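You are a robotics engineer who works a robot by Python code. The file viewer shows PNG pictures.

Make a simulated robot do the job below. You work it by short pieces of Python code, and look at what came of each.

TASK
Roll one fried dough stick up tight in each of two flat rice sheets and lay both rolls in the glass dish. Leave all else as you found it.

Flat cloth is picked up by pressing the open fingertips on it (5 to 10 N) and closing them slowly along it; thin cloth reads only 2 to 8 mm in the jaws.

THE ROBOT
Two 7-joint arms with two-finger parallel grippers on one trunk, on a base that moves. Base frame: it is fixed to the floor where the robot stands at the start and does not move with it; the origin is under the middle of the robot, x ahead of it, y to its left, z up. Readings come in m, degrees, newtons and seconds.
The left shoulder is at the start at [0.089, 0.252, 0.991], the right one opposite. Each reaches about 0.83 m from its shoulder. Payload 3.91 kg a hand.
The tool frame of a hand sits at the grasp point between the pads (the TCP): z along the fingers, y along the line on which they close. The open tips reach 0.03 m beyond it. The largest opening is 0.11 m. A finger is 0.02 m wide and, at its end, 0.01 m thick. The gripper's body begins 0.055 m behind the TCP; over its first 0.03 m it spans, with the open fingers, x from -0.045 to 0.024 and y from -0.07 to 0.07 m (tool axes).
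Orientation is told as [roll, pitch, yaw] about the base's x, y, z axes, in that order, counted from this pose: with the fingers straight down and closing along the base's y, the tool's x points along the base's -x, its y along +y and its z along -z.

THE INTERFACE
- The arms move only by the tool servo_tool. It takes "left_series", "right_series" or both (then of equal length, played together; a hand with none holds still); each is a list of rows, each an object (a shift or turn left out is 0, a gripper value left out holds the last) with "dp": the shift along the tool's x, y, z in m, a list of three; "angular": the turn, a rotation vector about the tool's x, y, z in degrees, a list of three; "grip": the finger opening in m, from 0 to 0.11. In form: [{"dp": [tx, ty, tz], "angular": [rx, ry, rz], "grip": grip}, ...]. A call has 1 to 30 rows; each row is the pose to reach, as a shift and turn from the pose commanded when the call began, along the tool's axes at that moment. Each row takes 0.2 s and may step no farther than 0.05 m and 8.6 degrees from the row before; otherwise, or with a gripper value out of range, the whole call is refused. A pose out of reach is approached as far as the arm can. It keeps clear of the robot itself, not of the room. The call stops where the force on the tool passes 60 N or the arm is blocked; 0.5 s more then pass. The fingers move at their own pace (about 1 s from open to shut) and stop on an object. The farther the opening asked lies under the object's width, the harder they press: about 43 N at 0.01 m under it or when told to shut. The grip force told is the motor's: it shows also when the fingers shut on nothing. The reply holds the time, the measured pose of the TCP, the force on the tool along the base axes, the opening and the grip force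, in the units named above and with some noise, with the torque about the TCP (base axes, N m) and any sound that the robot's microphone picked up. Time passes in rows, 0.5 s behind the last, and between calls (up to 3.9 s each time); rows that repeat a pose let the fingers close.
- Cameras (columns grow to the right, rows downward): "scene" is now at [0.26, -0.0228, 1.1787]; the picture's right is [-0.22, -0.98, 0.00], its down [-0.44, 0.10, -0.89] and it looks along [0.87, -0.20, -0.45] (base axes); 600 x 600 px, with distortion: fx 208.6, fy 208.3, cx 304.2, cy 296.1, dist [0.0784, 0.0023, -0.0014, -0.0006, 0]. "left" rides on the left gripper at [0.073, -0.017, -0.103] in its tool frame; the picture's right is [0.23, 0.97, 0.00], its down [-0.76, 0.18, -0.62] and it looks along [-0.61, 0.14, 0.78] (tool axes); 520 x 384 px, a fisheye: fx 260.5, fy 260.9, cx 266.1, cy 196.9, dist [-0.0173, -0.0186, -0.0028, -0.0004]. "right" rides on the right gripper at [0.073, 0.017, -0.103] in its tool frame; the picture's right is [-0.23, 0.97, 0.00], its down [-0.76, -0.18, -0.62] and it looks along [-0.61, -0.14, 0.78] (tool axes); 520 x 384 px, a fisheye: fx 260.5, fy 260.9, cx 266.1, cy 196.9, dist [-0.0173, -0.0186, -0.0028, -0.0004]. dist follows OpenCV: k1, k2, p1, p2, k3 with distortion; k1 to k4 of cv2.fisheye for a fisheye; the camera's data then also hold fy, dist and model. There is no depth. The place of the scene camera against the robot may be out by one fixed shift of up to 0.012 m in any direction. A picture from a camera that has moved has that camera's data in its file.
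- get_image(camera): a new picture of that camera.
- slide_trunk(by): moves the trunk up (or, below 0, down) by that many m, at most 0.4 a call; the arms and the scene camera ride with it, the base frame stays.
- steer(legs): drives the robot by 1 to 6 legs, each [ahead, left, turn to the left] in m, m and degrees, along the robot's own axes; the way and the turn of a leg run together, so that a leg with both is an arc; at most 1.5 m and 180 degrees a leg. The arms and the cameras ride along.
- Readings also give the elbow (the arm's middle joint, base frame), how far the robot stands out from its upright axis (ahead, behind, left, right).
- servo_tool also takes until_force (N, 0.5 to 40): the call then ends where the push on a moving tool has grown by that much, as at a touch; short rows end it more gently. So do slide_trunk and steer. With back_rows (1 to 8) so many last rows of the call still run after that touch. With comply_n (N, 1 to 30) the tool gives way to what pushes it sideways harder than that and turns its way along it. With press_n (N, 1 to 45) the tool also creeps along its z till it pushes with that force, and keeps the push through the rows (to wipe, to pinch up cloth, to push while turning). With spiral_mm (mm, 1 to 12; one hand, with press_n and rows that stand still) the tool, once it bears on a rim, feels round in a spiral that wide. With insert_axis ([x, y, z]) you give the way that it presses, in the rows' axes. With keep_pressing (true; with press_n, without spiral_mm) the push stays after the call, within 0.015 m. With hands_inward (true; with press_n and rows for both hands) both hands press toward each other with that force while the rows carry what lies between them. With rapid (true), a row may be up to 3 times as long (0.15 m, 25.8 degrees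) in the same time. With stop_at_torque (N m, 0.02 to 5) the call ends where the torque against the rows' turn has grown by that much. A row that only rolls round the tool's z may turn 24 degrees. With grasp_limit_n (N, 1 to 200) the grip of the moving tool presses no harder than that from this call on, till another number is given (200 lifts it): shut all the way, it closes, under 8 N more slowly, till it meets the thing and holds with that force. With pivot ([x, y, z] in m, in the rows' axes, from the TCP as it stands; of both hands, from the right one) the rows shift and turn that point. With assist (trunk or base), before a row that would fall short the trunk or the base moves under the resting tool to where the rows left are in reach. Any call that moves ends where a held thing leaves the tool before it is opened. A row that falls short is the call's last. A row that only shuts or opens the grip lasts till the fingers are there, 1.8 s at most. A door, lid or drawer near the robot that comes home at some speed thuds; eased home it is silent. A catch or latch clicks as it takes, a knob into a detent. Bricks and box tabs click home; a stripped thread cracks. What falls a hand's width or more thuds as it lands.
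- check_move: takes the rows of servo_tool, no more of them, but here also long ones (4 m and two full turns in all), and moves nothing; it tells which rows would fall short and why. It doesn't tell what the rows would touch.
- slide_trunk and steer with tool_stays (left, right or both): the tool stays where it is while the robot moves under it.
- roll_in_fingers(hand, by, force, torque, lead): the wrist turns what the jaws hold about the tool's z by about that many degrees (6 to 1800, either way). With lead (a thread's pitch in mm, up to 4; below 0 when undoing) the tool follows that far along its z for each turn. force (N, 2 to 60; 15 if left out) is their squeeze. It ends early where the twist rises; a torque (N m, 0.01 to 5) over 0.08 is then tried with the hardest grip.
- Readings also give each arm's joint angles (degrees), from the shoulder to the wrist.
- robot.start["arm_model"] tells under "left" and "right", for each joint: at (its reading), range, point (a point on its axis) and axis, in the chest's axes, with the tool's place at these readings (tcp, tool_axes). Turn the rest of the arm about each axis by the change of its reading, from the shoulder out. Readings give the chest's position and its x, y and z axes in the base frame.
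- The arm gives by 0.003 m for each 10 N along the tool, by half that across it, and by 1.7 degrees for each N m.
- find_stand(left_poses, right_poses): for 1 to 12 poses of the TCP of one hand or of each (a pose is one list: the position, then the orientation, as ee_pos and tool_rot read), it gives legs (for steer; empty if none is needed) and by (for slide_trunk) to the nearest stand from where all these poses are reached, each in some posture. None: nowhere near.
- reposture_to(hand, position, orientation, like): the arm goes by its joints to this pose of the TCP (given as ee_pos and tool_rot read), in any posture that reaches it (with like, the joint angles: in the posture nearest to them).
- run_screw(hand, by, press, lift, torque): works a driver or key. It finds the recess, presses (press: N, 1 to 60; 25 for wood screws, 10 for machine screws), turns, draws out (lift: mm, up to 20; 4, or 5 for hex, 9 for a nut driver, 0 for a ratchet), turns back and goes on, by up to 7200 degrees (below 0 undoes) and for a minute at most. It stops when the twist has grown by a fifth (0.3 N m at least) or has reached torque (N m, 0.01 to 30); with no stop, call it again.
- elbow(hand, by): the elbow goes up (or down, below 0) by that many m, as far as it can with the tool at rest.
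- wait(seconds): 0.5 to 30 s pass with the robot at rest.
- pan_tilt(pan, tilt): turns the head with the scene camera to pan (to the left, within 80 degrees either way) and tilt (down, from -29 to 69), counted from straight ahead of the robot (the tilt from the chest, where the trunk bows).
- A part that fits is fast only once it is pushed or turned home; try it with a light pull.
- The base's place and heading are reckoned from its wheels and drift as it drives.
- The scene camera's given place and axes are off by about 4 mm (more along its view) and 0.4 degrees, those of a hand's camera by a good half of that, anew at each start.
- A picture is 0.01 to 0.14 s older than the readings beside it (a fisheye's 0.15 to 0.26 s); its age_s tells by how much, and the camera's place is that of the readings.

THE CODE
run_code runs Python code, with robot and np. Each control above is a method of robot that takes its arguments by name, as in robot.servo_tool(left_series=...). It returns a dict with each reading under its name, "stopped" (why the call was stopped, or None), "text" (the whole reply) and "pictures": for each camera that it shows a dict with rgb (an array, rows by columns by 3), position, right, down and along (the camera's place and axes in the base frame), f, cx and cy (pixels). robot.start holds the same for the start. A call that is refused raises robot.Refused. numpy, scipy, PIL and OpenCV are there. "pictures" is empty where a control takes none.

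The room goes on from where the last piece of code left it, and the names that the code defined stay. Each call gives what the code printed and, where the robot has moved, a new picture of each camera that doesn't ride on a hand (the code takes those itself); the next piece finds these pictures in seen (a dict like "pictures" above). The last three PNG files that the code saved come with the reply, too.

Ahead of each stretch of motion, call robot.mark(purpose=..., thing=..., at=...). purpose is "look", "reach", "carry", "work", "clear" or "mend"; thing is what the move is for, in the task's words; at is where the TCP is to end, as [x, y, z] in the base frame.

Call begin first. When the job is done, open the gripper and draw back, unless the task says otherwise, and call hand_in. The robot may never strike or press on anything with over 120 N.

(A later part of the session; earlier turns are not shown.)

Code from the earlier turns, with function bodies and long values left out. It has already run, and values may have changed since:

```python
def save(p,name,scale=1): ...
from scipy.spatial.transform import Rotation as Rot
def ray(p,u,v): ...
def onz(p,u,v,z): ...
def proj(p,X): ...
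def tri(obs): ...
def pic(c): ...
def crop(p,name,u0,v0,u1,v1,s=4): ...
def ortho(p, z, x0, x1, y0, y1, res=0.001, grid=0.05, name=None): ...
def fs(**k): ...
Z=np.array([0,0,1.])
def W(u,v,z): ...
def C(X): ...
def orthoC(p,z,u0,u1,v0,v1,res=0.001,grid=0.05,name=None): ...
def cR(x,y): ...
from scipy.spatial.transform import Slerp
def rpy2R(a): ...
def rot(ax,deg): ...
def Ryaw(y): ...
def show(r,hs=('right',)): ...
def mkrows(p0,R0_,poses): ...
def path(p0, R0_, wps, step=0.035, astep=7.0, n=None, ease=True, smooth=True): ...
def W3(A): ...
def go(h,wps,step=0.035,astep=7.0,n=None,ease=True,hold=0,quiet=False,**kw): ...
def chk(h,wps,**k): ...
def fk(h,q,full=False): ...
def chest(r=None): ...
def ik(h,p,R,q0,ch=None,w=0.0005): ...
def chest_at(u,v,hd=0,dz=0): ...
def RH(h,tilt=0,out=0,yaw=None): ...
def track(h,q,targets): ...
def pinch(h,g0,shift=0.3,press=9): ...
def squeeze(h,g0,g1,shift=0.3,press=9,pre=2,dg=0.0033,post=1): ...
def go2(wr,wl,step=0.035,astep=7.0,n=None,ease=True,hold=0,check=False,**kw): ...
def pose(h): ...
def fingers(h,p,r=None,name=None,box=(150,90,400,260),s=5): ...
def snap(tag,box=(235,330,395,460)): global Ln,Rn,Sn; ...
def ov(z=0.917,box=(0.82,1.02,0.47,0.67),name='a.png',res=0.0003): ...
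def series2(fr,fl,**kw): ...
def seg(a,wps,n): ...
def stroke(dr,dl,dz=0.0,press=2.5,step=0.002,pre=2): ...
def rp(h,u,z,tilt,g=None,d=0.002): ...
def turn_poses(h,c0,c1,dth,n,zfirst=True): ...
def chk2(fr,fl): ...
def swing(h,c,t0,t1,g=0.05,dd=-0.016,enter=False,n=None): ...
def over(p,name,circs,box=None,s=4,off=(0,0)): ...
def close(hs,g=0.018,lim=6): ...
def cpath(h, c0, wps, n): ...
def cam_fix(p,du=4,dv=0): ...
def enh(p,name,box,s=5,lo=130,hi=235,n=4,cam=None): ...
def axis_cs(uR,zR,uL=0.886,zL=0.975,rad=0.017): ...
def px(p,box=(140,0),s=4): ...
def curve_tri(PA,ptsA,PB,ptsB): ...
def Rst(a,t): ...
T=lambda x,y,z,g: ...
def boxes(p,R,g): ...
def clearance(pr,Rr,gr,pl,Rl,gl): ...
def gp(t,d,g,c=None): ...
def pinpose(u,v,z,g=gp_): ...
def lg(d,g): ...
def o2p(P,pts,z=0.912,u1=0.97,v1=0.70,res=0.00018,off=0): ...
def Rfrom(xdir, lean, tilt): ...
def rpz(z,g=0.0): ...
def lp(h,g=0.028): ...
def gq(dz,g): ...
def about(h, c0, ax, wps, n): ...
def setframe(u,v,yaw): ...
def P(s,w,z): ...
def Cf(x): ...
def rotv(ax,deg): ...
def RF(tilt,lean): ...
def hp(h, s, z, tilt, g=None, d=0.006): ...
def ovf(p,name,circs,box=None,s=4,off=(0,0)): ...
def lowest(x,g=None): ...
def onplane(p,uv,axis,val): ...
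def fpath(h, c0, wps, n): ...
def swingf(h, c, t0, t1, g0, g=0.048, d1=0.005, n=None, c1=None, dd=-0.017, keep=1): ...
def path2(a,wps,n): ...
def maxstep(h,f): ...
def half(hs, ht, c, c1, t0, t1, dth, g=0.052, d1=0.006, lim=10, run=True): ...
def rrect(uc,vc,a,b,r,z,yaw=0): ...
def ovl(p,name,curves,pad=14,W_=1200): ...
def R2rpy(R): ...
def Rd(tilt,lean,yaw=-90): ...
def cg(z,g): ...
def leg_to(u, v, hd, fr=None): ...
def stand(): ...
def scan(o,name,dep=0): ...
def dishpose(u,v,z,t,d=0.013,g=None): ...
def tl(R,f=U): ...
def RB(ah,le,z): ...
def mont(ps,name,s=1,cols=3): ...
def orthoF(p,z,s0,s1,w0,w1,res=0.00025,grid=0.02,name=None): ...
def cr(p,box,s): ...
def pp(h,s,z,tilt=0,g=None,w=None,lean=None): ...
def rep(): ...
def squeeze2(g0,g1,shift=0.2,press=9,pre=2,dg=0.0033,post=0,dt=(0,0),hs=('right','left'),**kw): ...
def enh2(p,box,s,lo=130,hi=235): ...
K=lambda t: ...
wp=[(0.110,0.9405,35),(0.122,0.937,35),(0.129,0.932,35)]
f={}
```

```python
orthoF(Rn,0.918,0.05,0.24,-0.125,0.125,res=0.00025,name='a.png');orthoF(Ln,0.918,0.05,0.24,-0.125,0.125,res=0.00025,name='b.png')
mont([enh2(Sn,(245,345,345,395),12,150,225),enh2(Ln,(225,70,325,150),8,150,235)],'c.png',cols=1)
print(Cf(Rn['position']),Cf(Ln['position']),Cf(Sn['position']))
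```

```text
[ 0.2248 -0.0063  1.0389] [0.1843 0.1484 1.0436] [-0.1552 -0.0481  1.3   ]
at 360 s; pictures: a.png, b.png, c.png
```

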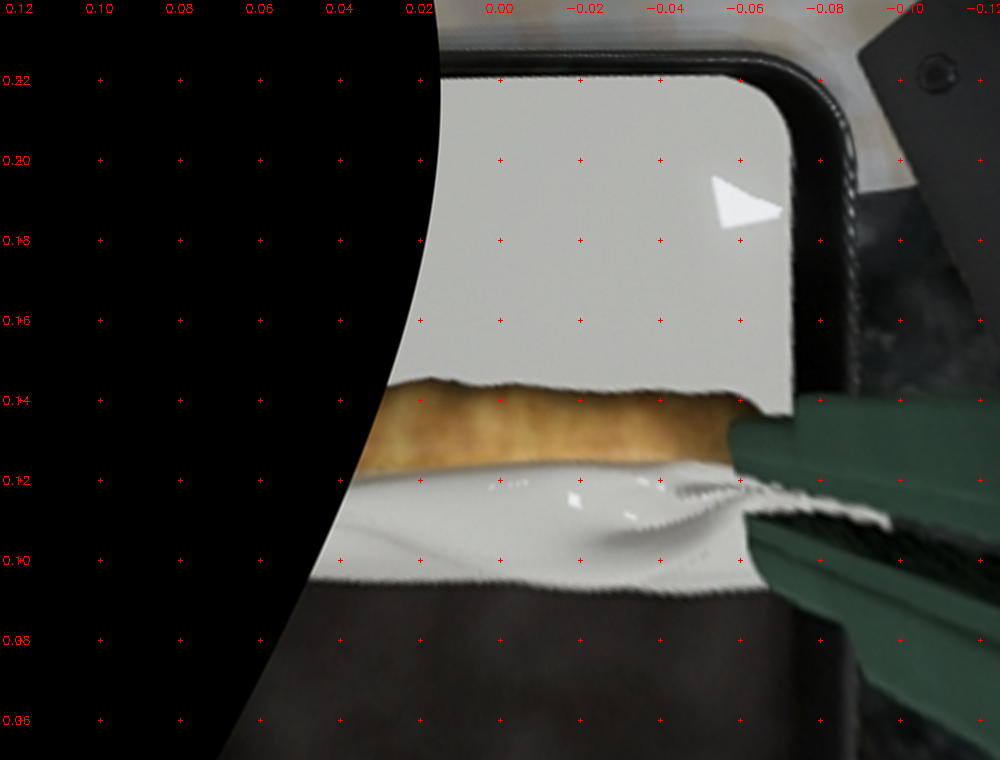

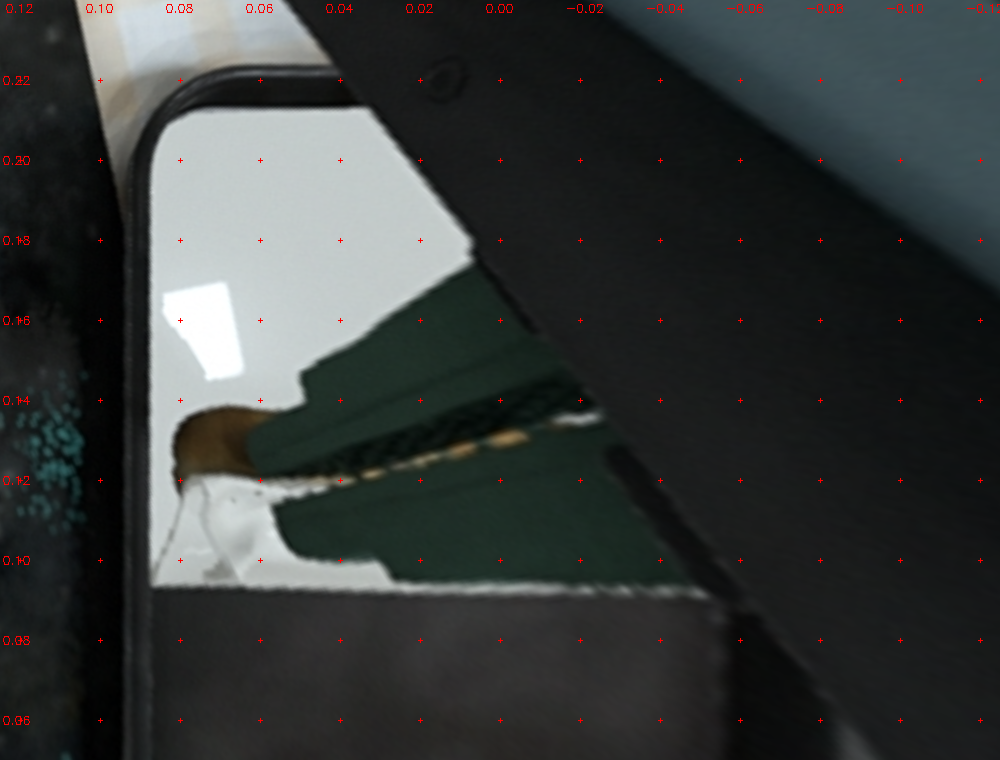

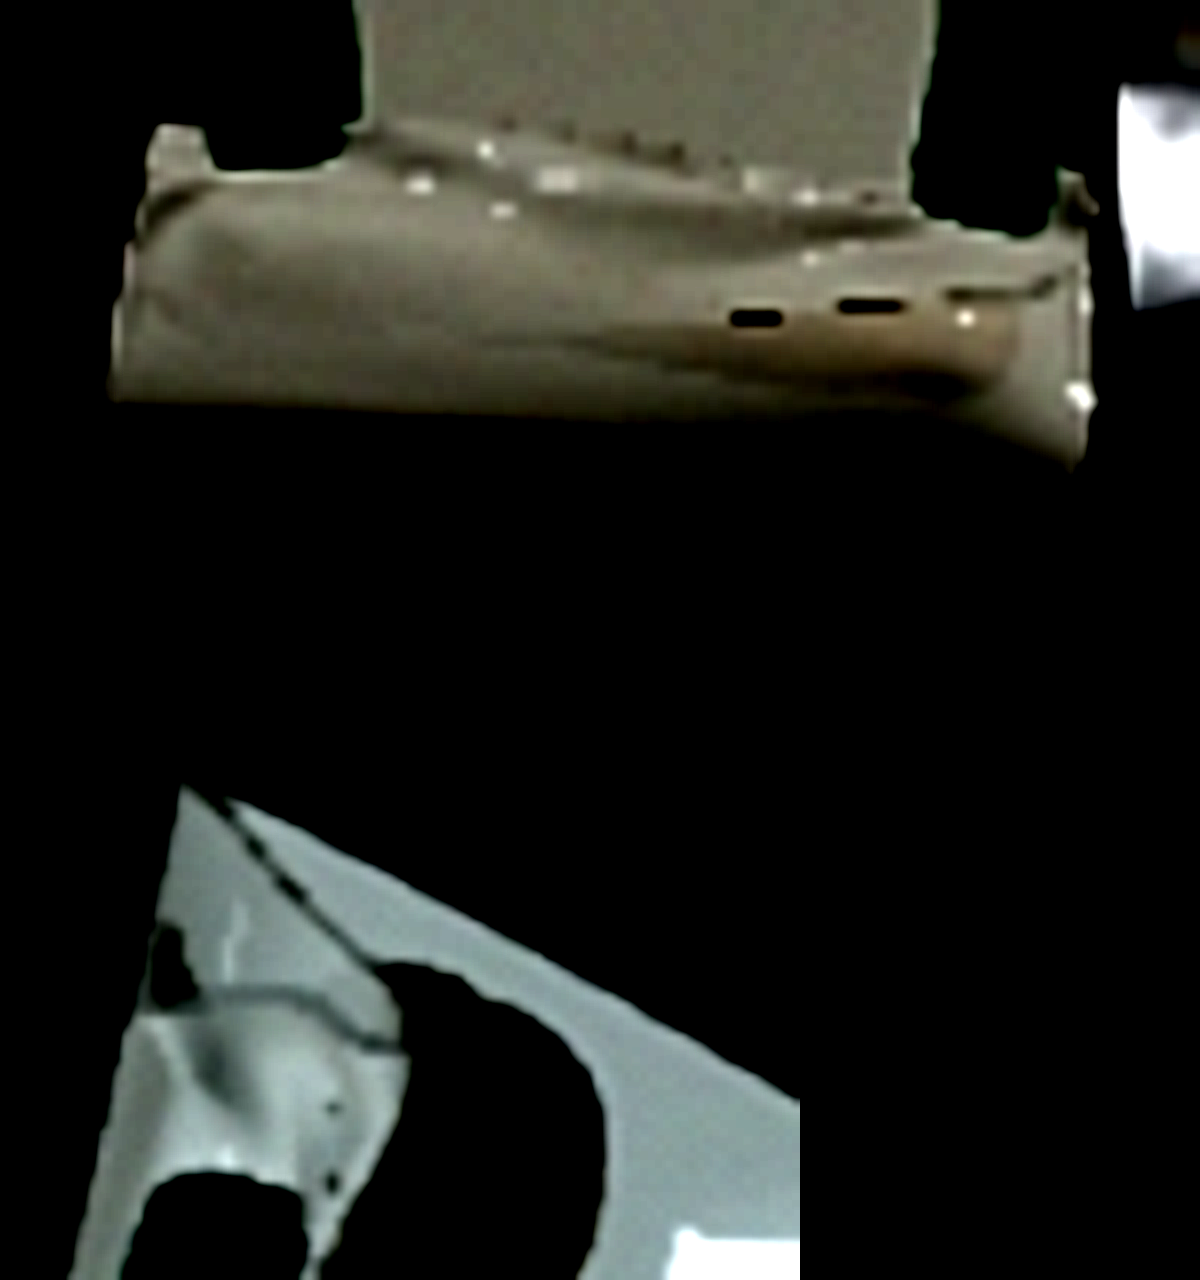

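```python
tg=[38,39,43,44,45,47,'c2_18','c2_19','c2_20','c2_21','c2_22','c2_23']
mont([enh2(K(t)[0],(120,0,440,260),1,90,235) for t in tg],'a.png',cols=4)
mont([enh2(K(t)[1],(120,0,440,260),1,90,240) for t in tg],'b.png',cols=4)
mont([enh2(K(t)[2],(240,290,380,420),3,90,235) for t in tg],'c.png',cols=4)
```

```text
at 360 s; pictures: a.png, b.png, c.png
```

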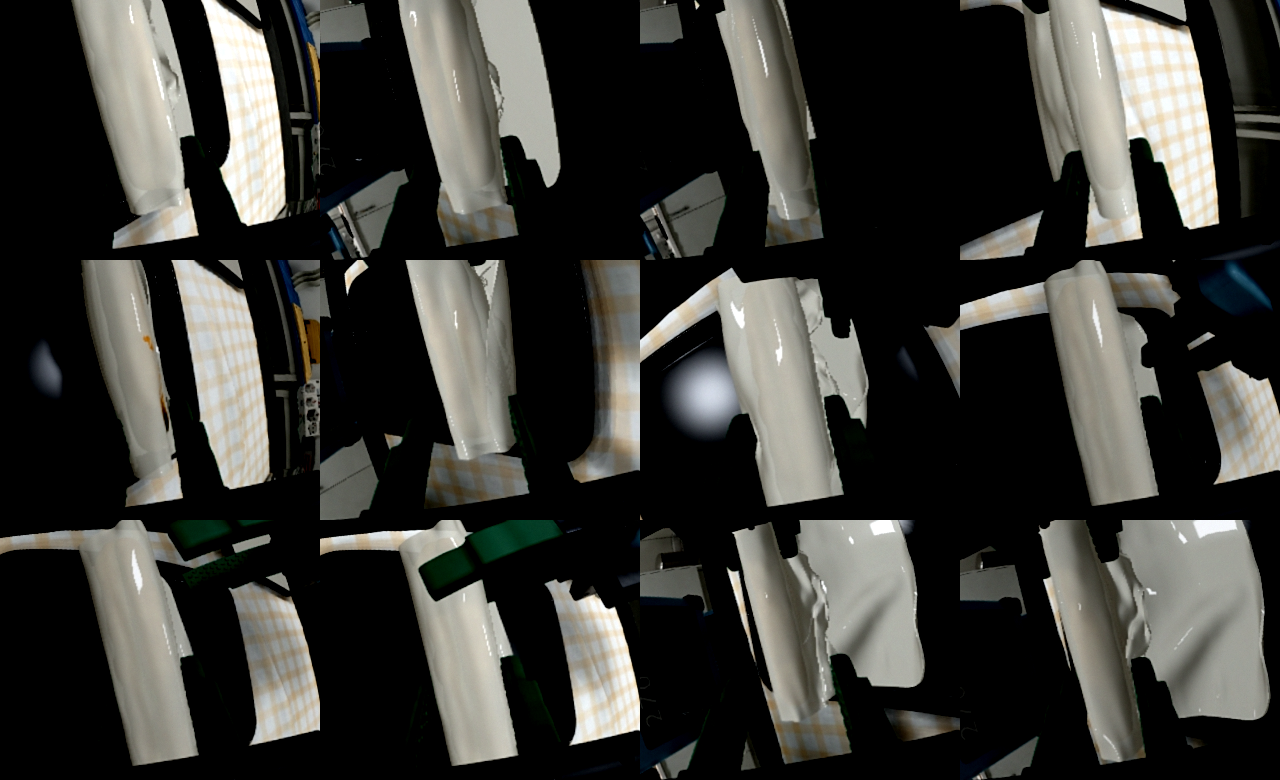

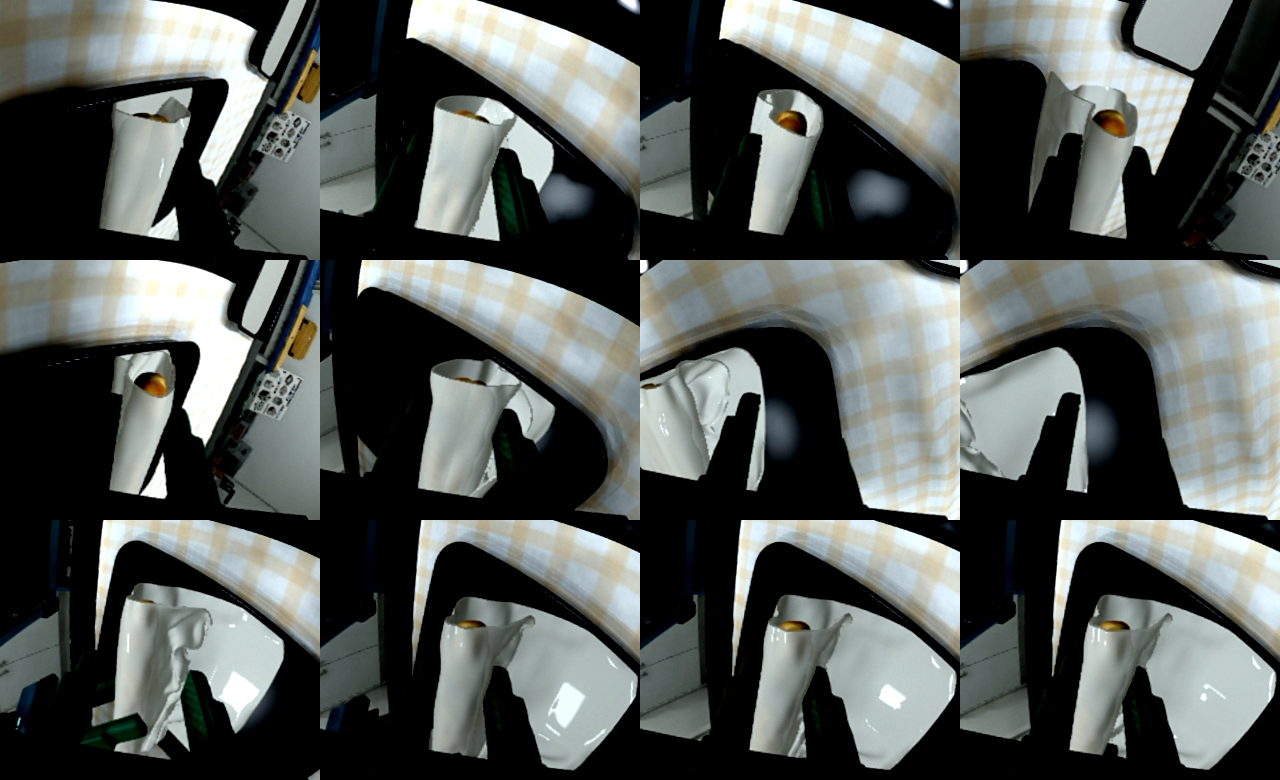

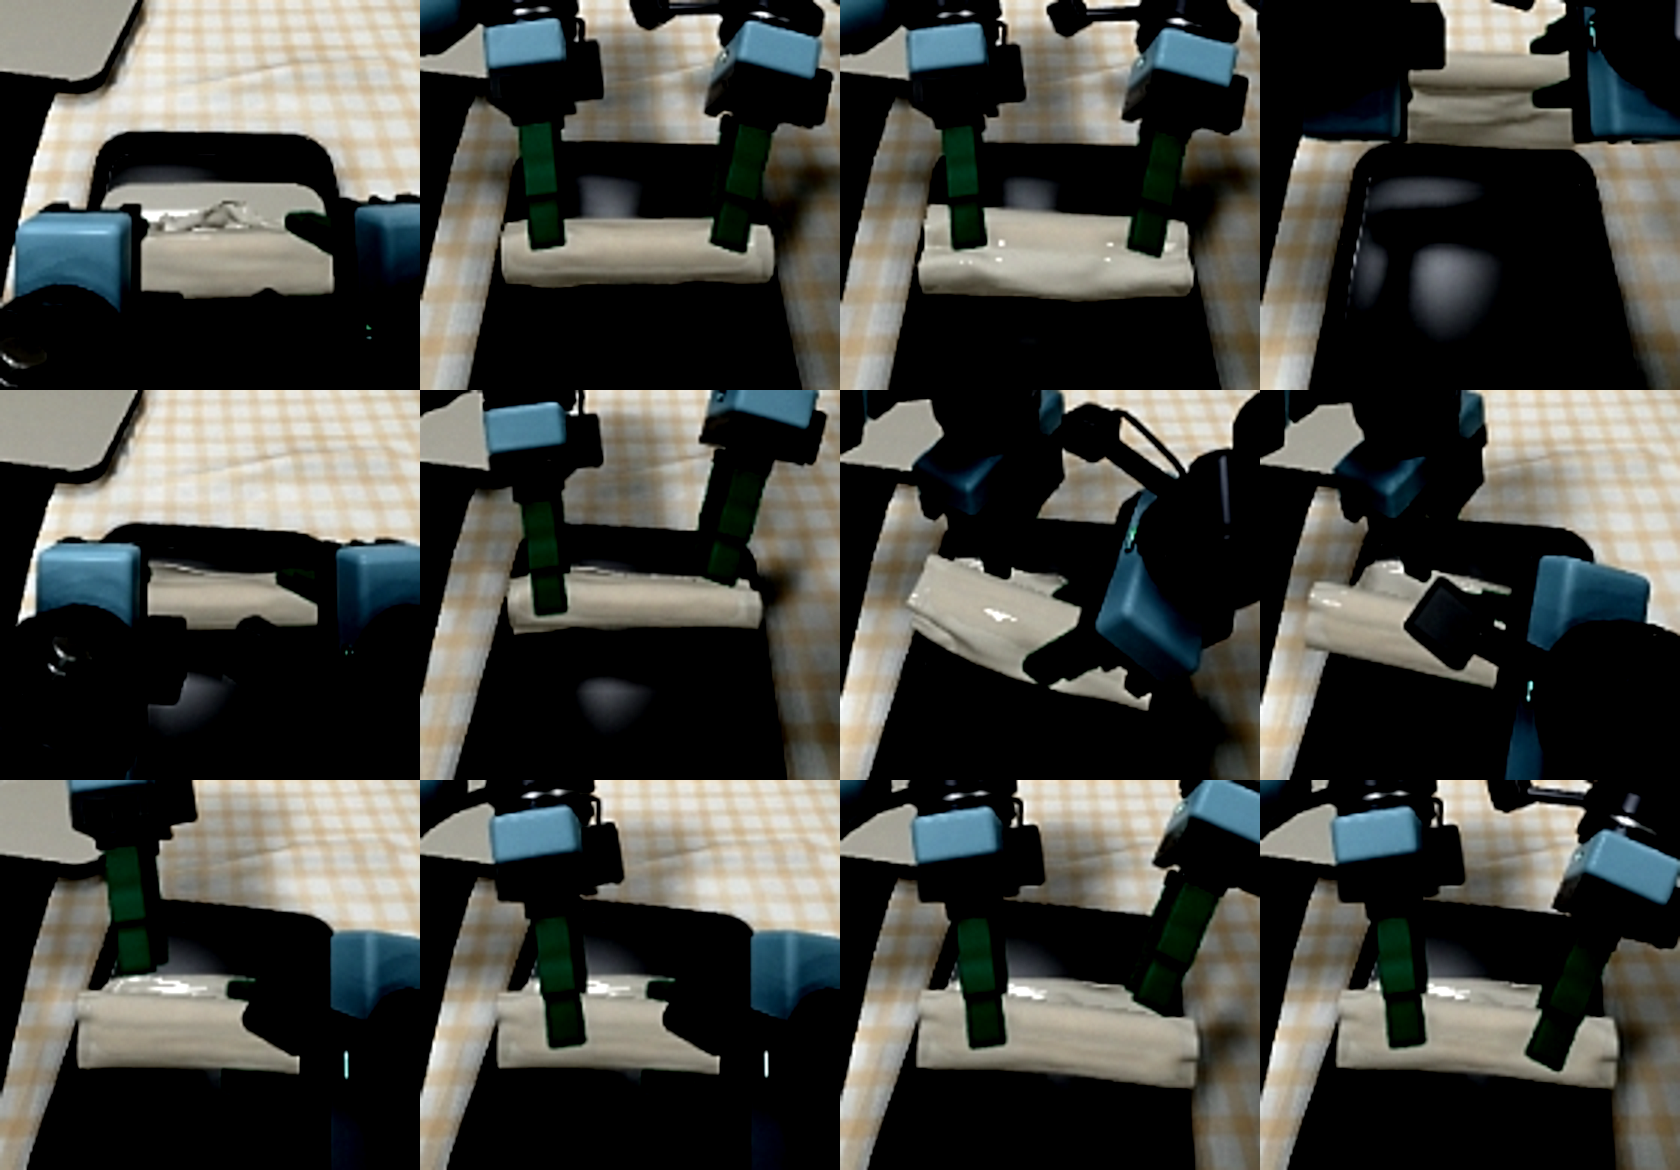

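```python
wp=[(0.134,0.9445,32),(0.163,0.947,20),(0.188,0.939,8),(0.201,0.924,1),(0.204,0.9135,0)]
f={}
for h in ('right','left'):
    p0,R0_=pose(h);f[h]=path(p0,R0_,[pp(h,*w_) for w_ in wp],n=13,step=0.01)
print(maxstep('right',f['right']));t_=robot.check_move(right_series=mkrows(*pose('right'),f['right']),left_series=mkrows(*pose('left'),f['left']))['text'];print(t_)
if t_.startswith('every'):
    robot.mark(purpose='work',thing='second rice sheet (fold its edge over the dough stick)',at=f['right'][-1][0].tolist())
    r=series2(f['right'],f['left']);rep()
    snap('m9',box=(225,315,365,415))
```

```text
[0.009 5.332]
every row is in reach
t 363.3 stop=None
 right uvz [1.0578 0.683  0.9421] rot [0.0, 8.1, 178.9] F(uvz) [0.7 0.3 0. ] T [ 0.   -0.04  0.01] gap 0.0041 gf 12.7 q [130.6, 16.5, -107.4, 77.5, -71.4, 72.0, -27.9]
 left uvz [1.1837 0.6553 0.9429] rot [0.1, -6.8, 178.9] F(uvz) [-0.4 -0.2 -0.7] T [0.04 0.01 0.  ] gap 0.003 gf 15.2 q [127.3, 19.1, -102.3, 75.2, 105.2, -78.1, -41.5]
  | left joints allow a turn about the tool's z of: [130.0, -230.0]
  | right joints allow a turn about the tool's z of: [220.0, -140.0]
  | stops so far: 1
right tip [ 0.2056 -0.06    0.9124] (0, 8, 0) F [-0.4  0.6  0. ] T [0.04 0.01 0.01] gap 0.0041 gf 12.7
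left tip [0.2037 0.0611 0.9131] (0, -7, 0) F [ 0.3 -0.3 -0.7] T [-0.02  0.04  0.  ] gap 0.003 gf 15.2
at 363 s; pictures: scene, a.png, b.png, c.png
```

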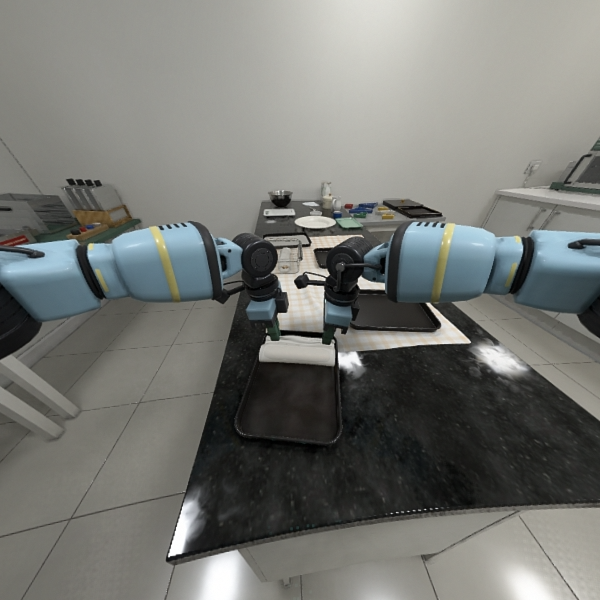

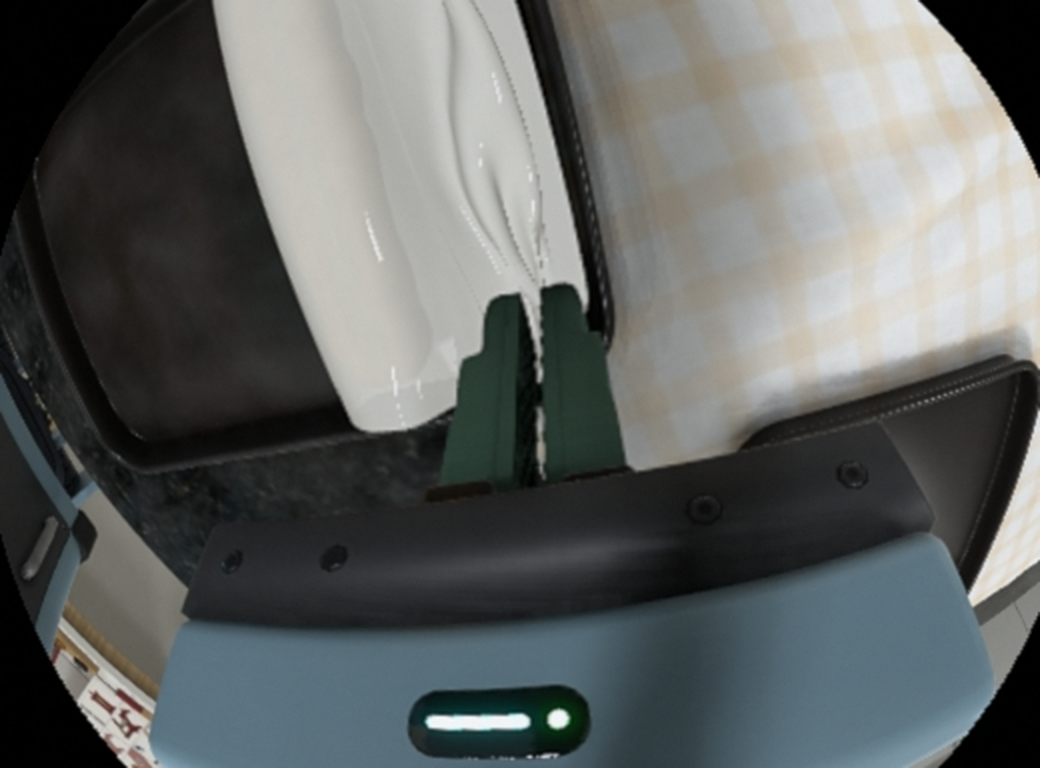

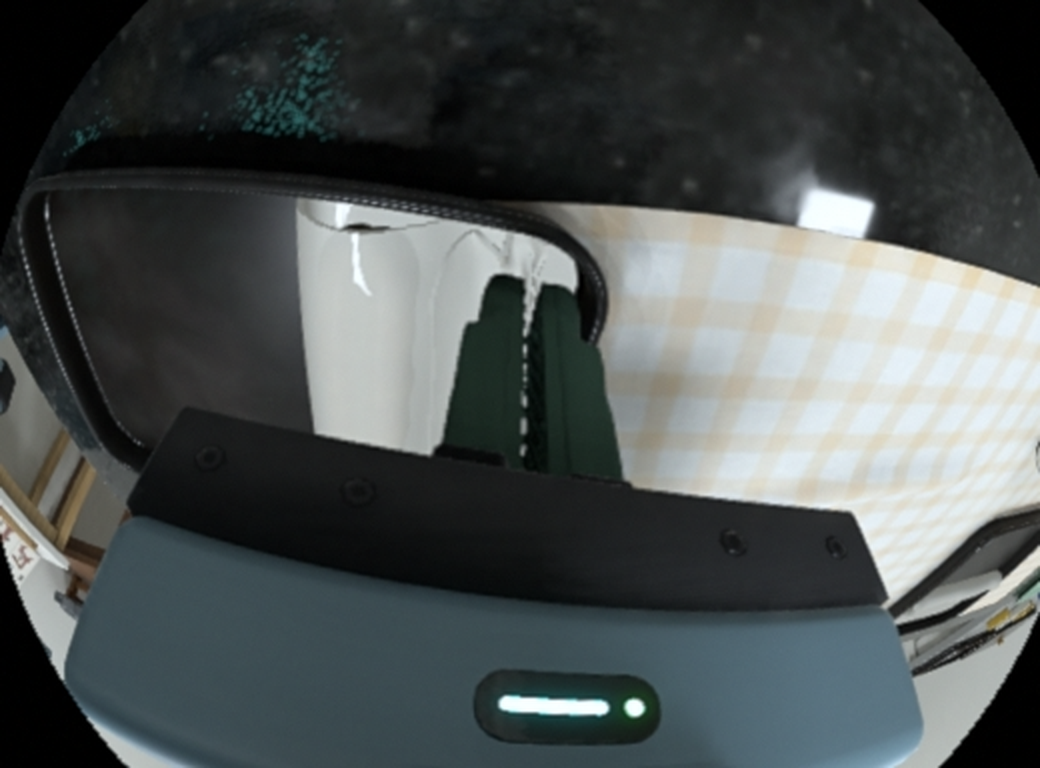

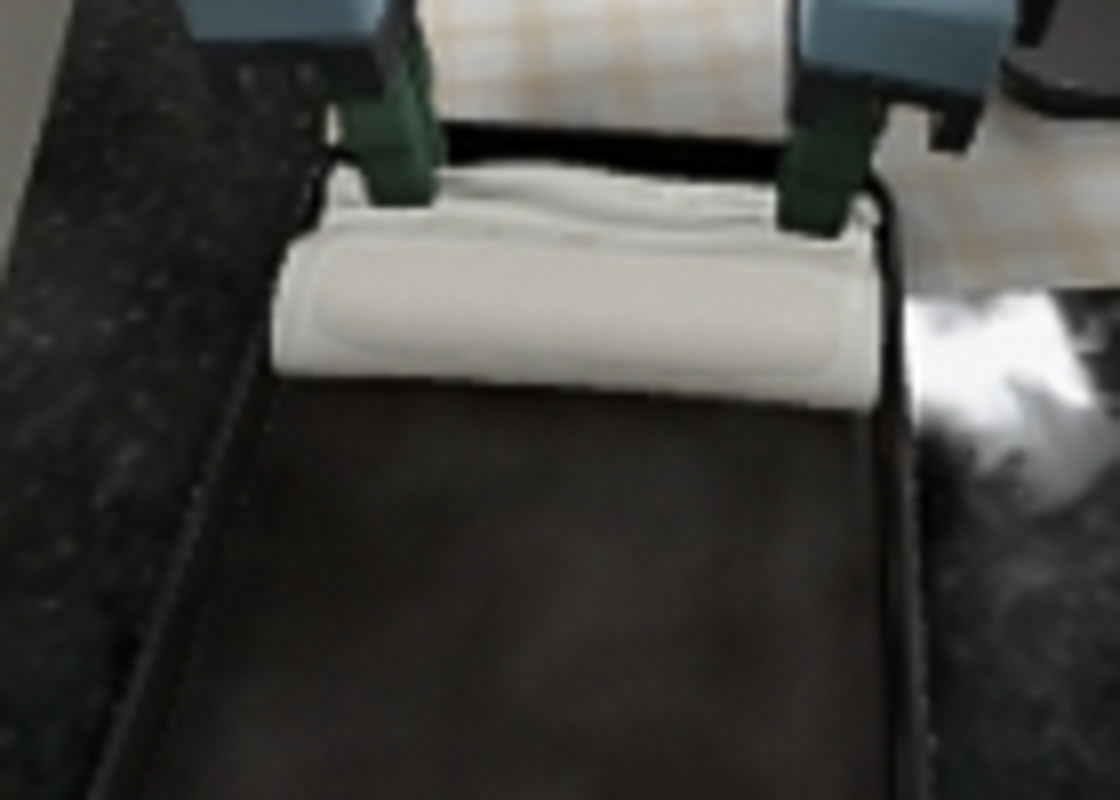

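```python
def orthoE(p,z,s0,s1,w0,w1,name,lo=130,hi=225,res=0.00022):
    q=dict(p);q['rgb']=np.clip((np.asarray(p['rgb']).astype(float)-lo)/(hi-lo)*255,0,255).astype(np.uint8)
    return orthoF(q,z,s0,s1,w0,w1,res=res,name=name)
orthoE(Rn,0.915,0.10,0.24,-0.11,0.11,'a.png');orthoE(Ln,0.915,0.10,0.24,-0.11,0.11,'b.png',150,235);orthoE(Sn,0.915,0.10,0.27,-0.11,0.11,'c.png',150,225)
print(Cf(Rn['position']),Cf(Ln['position']),Cf(Sn['position']))
```

```text
[ 0.2235 -0.0076  1.0543] [0.1879 0.1501 1.0356] [-0.1548 -0.0478  1.3002]
at 363 s; pictures: a.png, b.png, c.png
```

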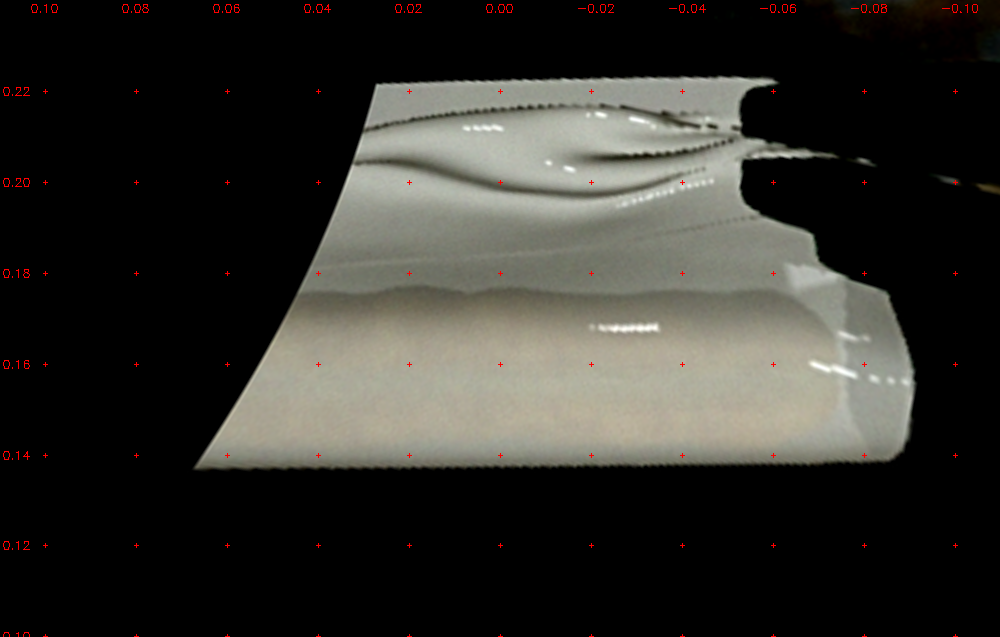

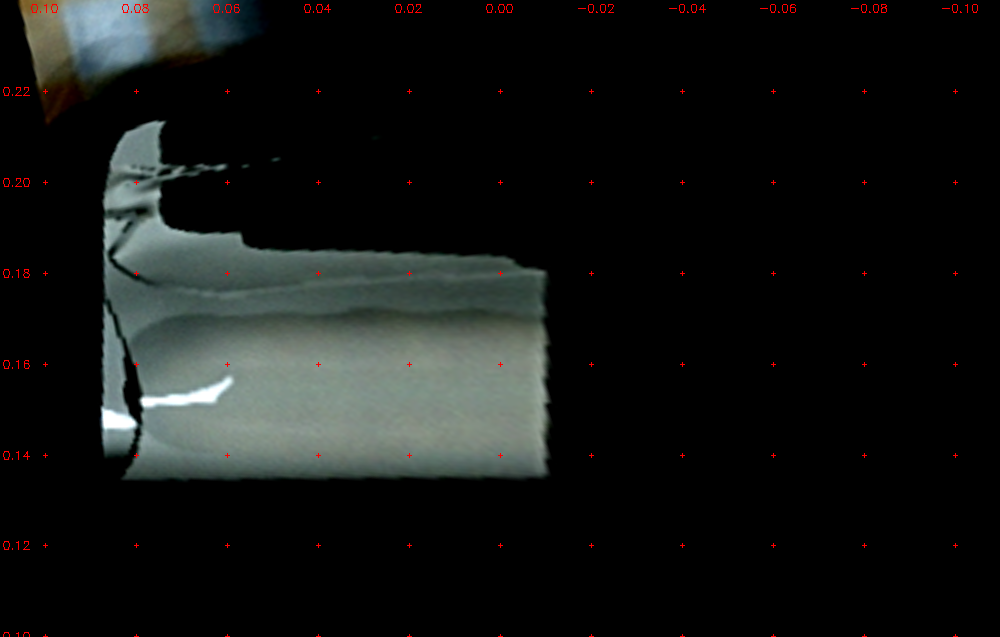

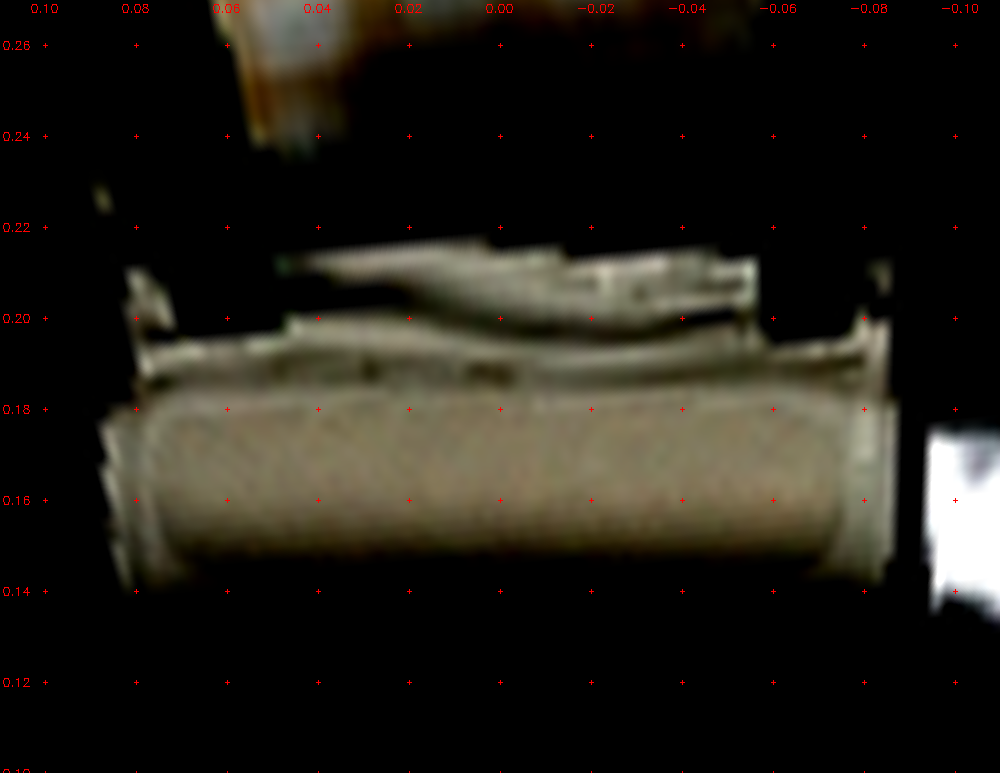

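```python
f={}
for h in ('right','left'):
    p0,R0_=pose(h)
    a=[(p0,R0_,0.013),(p0+Z*0.004,R0_,0.013),(p0+Z*0.014,R0_,0.013)]
    t_=hp(h,0.158,0.9185,-5,0.047,-0.022)
    mid=((a[-1][0]+t_[0])/2+Z*0.012,Slerp([0,1],Rot.from_matrix([R0_,t_[1]]))(0.5).as_matrix(),0.047)
    f[h]=a+path(a[-1][0],R0_,[mid,t_],n=7)
print([float(clearance(a[0],a[1],0.047,b[0],b[1],0.047)[0]) for a,b in zip(f['right'],f['left'])],maxstep('right',f['right']),[lowest(x)[0] for x in f['right']])
t_=robot.check_move(right_series=mkrows(*pose('right'),f['right']),left_series=mkrows(*pose('left'),f['left']))['text'];print(t_)
if t_.startswith('every'):
    robot.mark(purpose='reach',thing='dough stick under the flap of the second rice sheet',at=f['right'][-1][0].tolist())
    r=series2(f['right'],f['left']);rep()
    snap('m10',box=(225,315,365,415))
    orthoE(Rn,0.915,0.10,0.24,-0.11,0.11,'a.png',110,225);orthoE(Ln,0.915,0.10,0.24,-0.11,0.11,'b.png',130,235)
```

```text
[0.0142, 0.0142, 0.0142, 0.016, 0.0185, 0.0217, 0.0253, 0.0289, 0.0317, 0.0337] [0.01  2.644] [0.911, 0.915, 0.925, 0.9303, 0.9361, 0.9407, 0.9409, 0.9395, 0.937, 0.9339]
every row is in reach
t 366.1 stop=None
 right uvz [1.0756 0.7329 0.9686] rot [5.6, 21.0, -179.3] F(uvz) [ 0.6 -0.   0.5] T [0.01 0.02 0.04] gap 0.0471 gf 0.0 q [132.5, 27.4, -104.5, 99.3, -77.7, 58.8, -16.4]
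 left uvz [1.184  0.7072 0.9697] rot [5.1, -11.9, 177.9] F(uvz) [ 0.3 -1.1 -0.5] T [-0.   -0.02  0.01] gap 0.047 gf 0.0 q [129.8, 27.5, -100.1, 94.5, 101.8, -71.8, -30.6]
  | left joints allow a turn about the tool's z of: [140.0, -230.0]
  | right joints allow a turn about the tool's z of: [220.0, -150.0]
  | stops so far: 1
right tip [ 0.1556 -0.0476  0.9407] (-5, 21, 0) F [-0.1  0.6  0.5] T [-0.02  0.01  0.04] gap 0.0471 gf 0.0
left tip [0.1556 0.0468 0.9405] (-5, -12, 0) F [ 1.   0.5 -0.5] T [0.02 0.   0.01] gap 0.047 gf 0.0
at 366 s; pictures: scene, c.png, a.png, b.png
```

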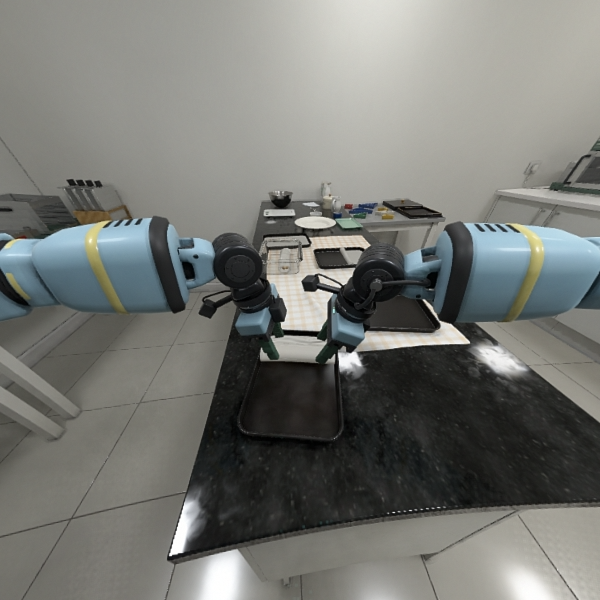

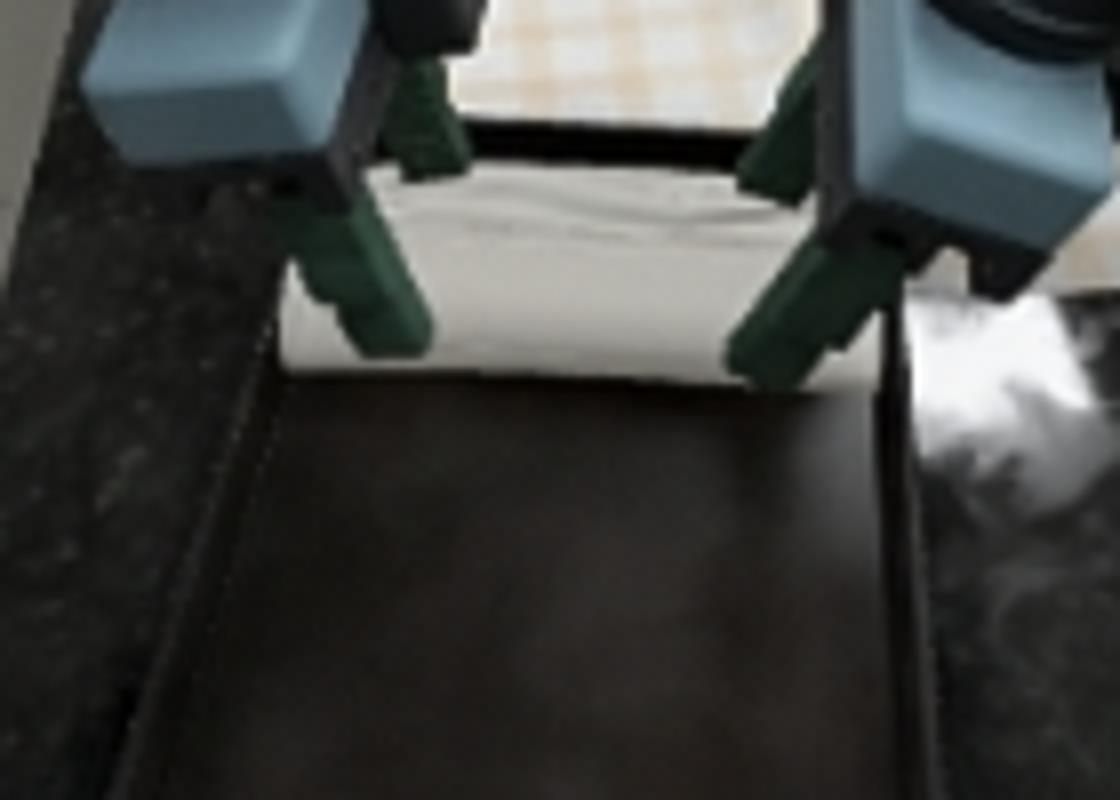

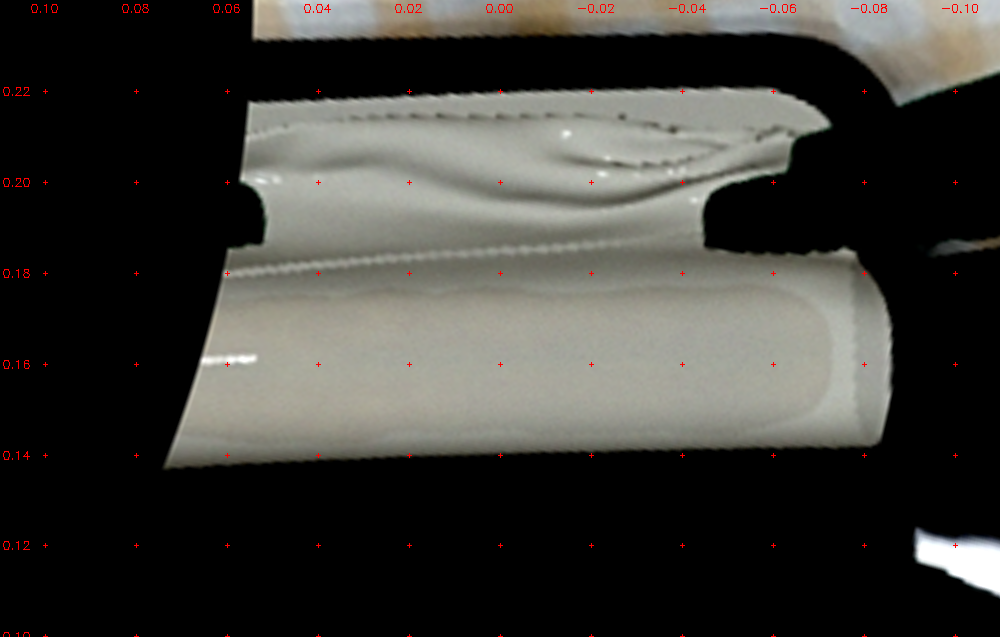

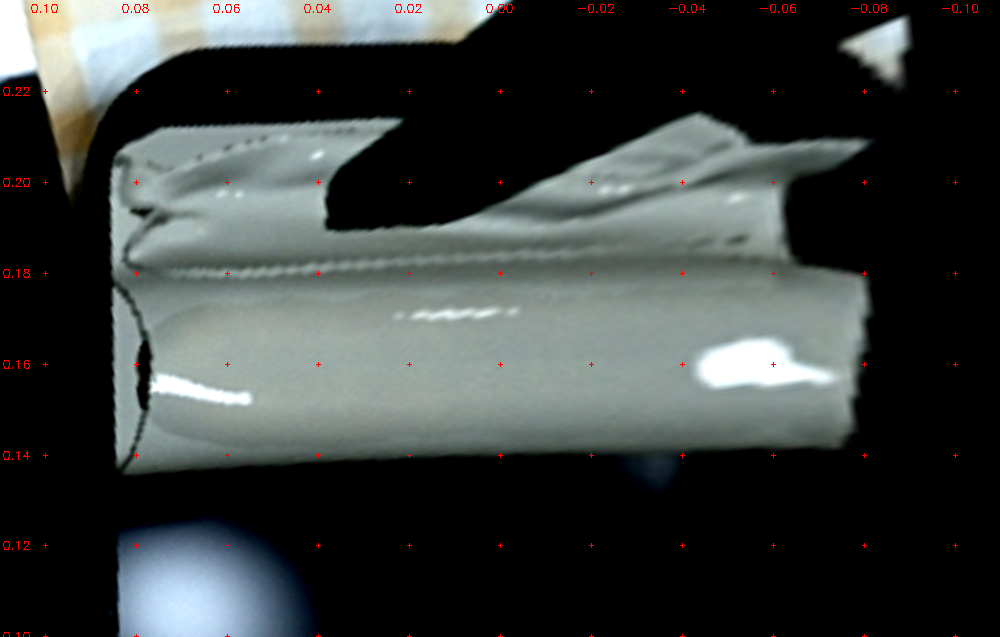

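```python
c0=(0.1595,0.9185)
f={}
for h,d_ in (('right',0.0055),('left',0.007)):
    p0,R0_=pose(h);t_=hp(h,*c0,-5,0.047,d_);f[h]=path(p0,R0_,[t_],n=5);print(h,lowest(t_),Cf(t_[0]+0.03*t_[1][:,2]))
robot.mark(purpose='reach',thing='dough stick under the flap of the second rice sheet',at=f['right'][-1][0].tolist())
r=series2(f['right'],f['left']);rep()
close(('right','left'),g=0.012,lim=10);rep()
snap('m11',box=(225,315,365,415))
```

```text
right (0.9065, 0.9699) [ 0.16   -0.0369  0.913 ]
left (0.9065, 0.9833) [0.1601 0.0415 0.9115]
t 367.6 stop=None
 right uvz [1.0837 0.7254 0.9416] rot [5.4, 20.9, -178.8] F(uvz) [-0.8  0.8  0.3] T [-0.01  0.01  0.02] gap 0.0471 gf 0.1 q [130.0, 25.2, -106.1, 97.0, -79.3, 56.4, -17.1]
 left uvz [1.1762 0.7024 0.9401] rot [5.0, -11.9, 177.9] F(uvz) [0.1 0.5 0.6] T [0.03 0.   0.01] gap 0.047 gf 0.0 q [128.0, 25.9, -102.8, 93.0, 100.4, -68.4, -30.9]
  | left joints allow a turn about the tool's z of: [140.0, -230.0]
  | right joints allow a turn about the tool's z of: [220.0, -150.0]
  | stops so far: 1
right tip [ 0.1608 -0.038   0.9137] (-5, 21, 0) F [-0.6 -0.9  0.3] T [-0.01 -0.01  0.02] gap 0.0471 gf 0.1
left tip [0.162  0.0403 0.9109] (-5, -12, 0) F [-0.5 -0.   0.6] T [-0.01  0.03  0.01] gap 0.047 gf 0.0
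t 368.9 stop=None
 right uvz [1.0842 0.7254 0.9419] rot [5.5, 20.9, -178.8] F(uvz) [ 0.2 -2.   1. ] T [-0.06 -0.02 -0.06] gap 0.0379 gf 8.4 q [130.1, 25.1, -106.1, 97.0, -79.5, 56.4, -16.8]
 left uvz [1.1771 0.7026 0.9399] rot [5.0, -11.9, 177.8] F(uvz) [0.  0.2 0.4] T [ 0.03  0.01 -0.05] gap 0.0388 gf 9.1 q [128.0, 25.9, -102.7, 93.1, 100.3, -68.4, -30.8]
  | left joints allow a turn about the tool's z of: [140.0, -230.0]
  | right joints allow a turn about the tool's z of: [220.0, -150.0]
  | stops so far: 1
right tip [ 0.1607 -0.0375  0.914 ] (-5, 21, 0) F [1.9 0.6 1. ] T [ 0.03 -0.06 -0.06] gap 0.0379 gf 8.4
left tip [0.1615 0.0411 0.9107] (-5, -12, 0) F [-0.2 -0.   0.4] T [-0.02  0.03 -0.05] gap 0.0388 gf 9.1
at 369 s; pictures: scene, a.png, b.png, c.png
```

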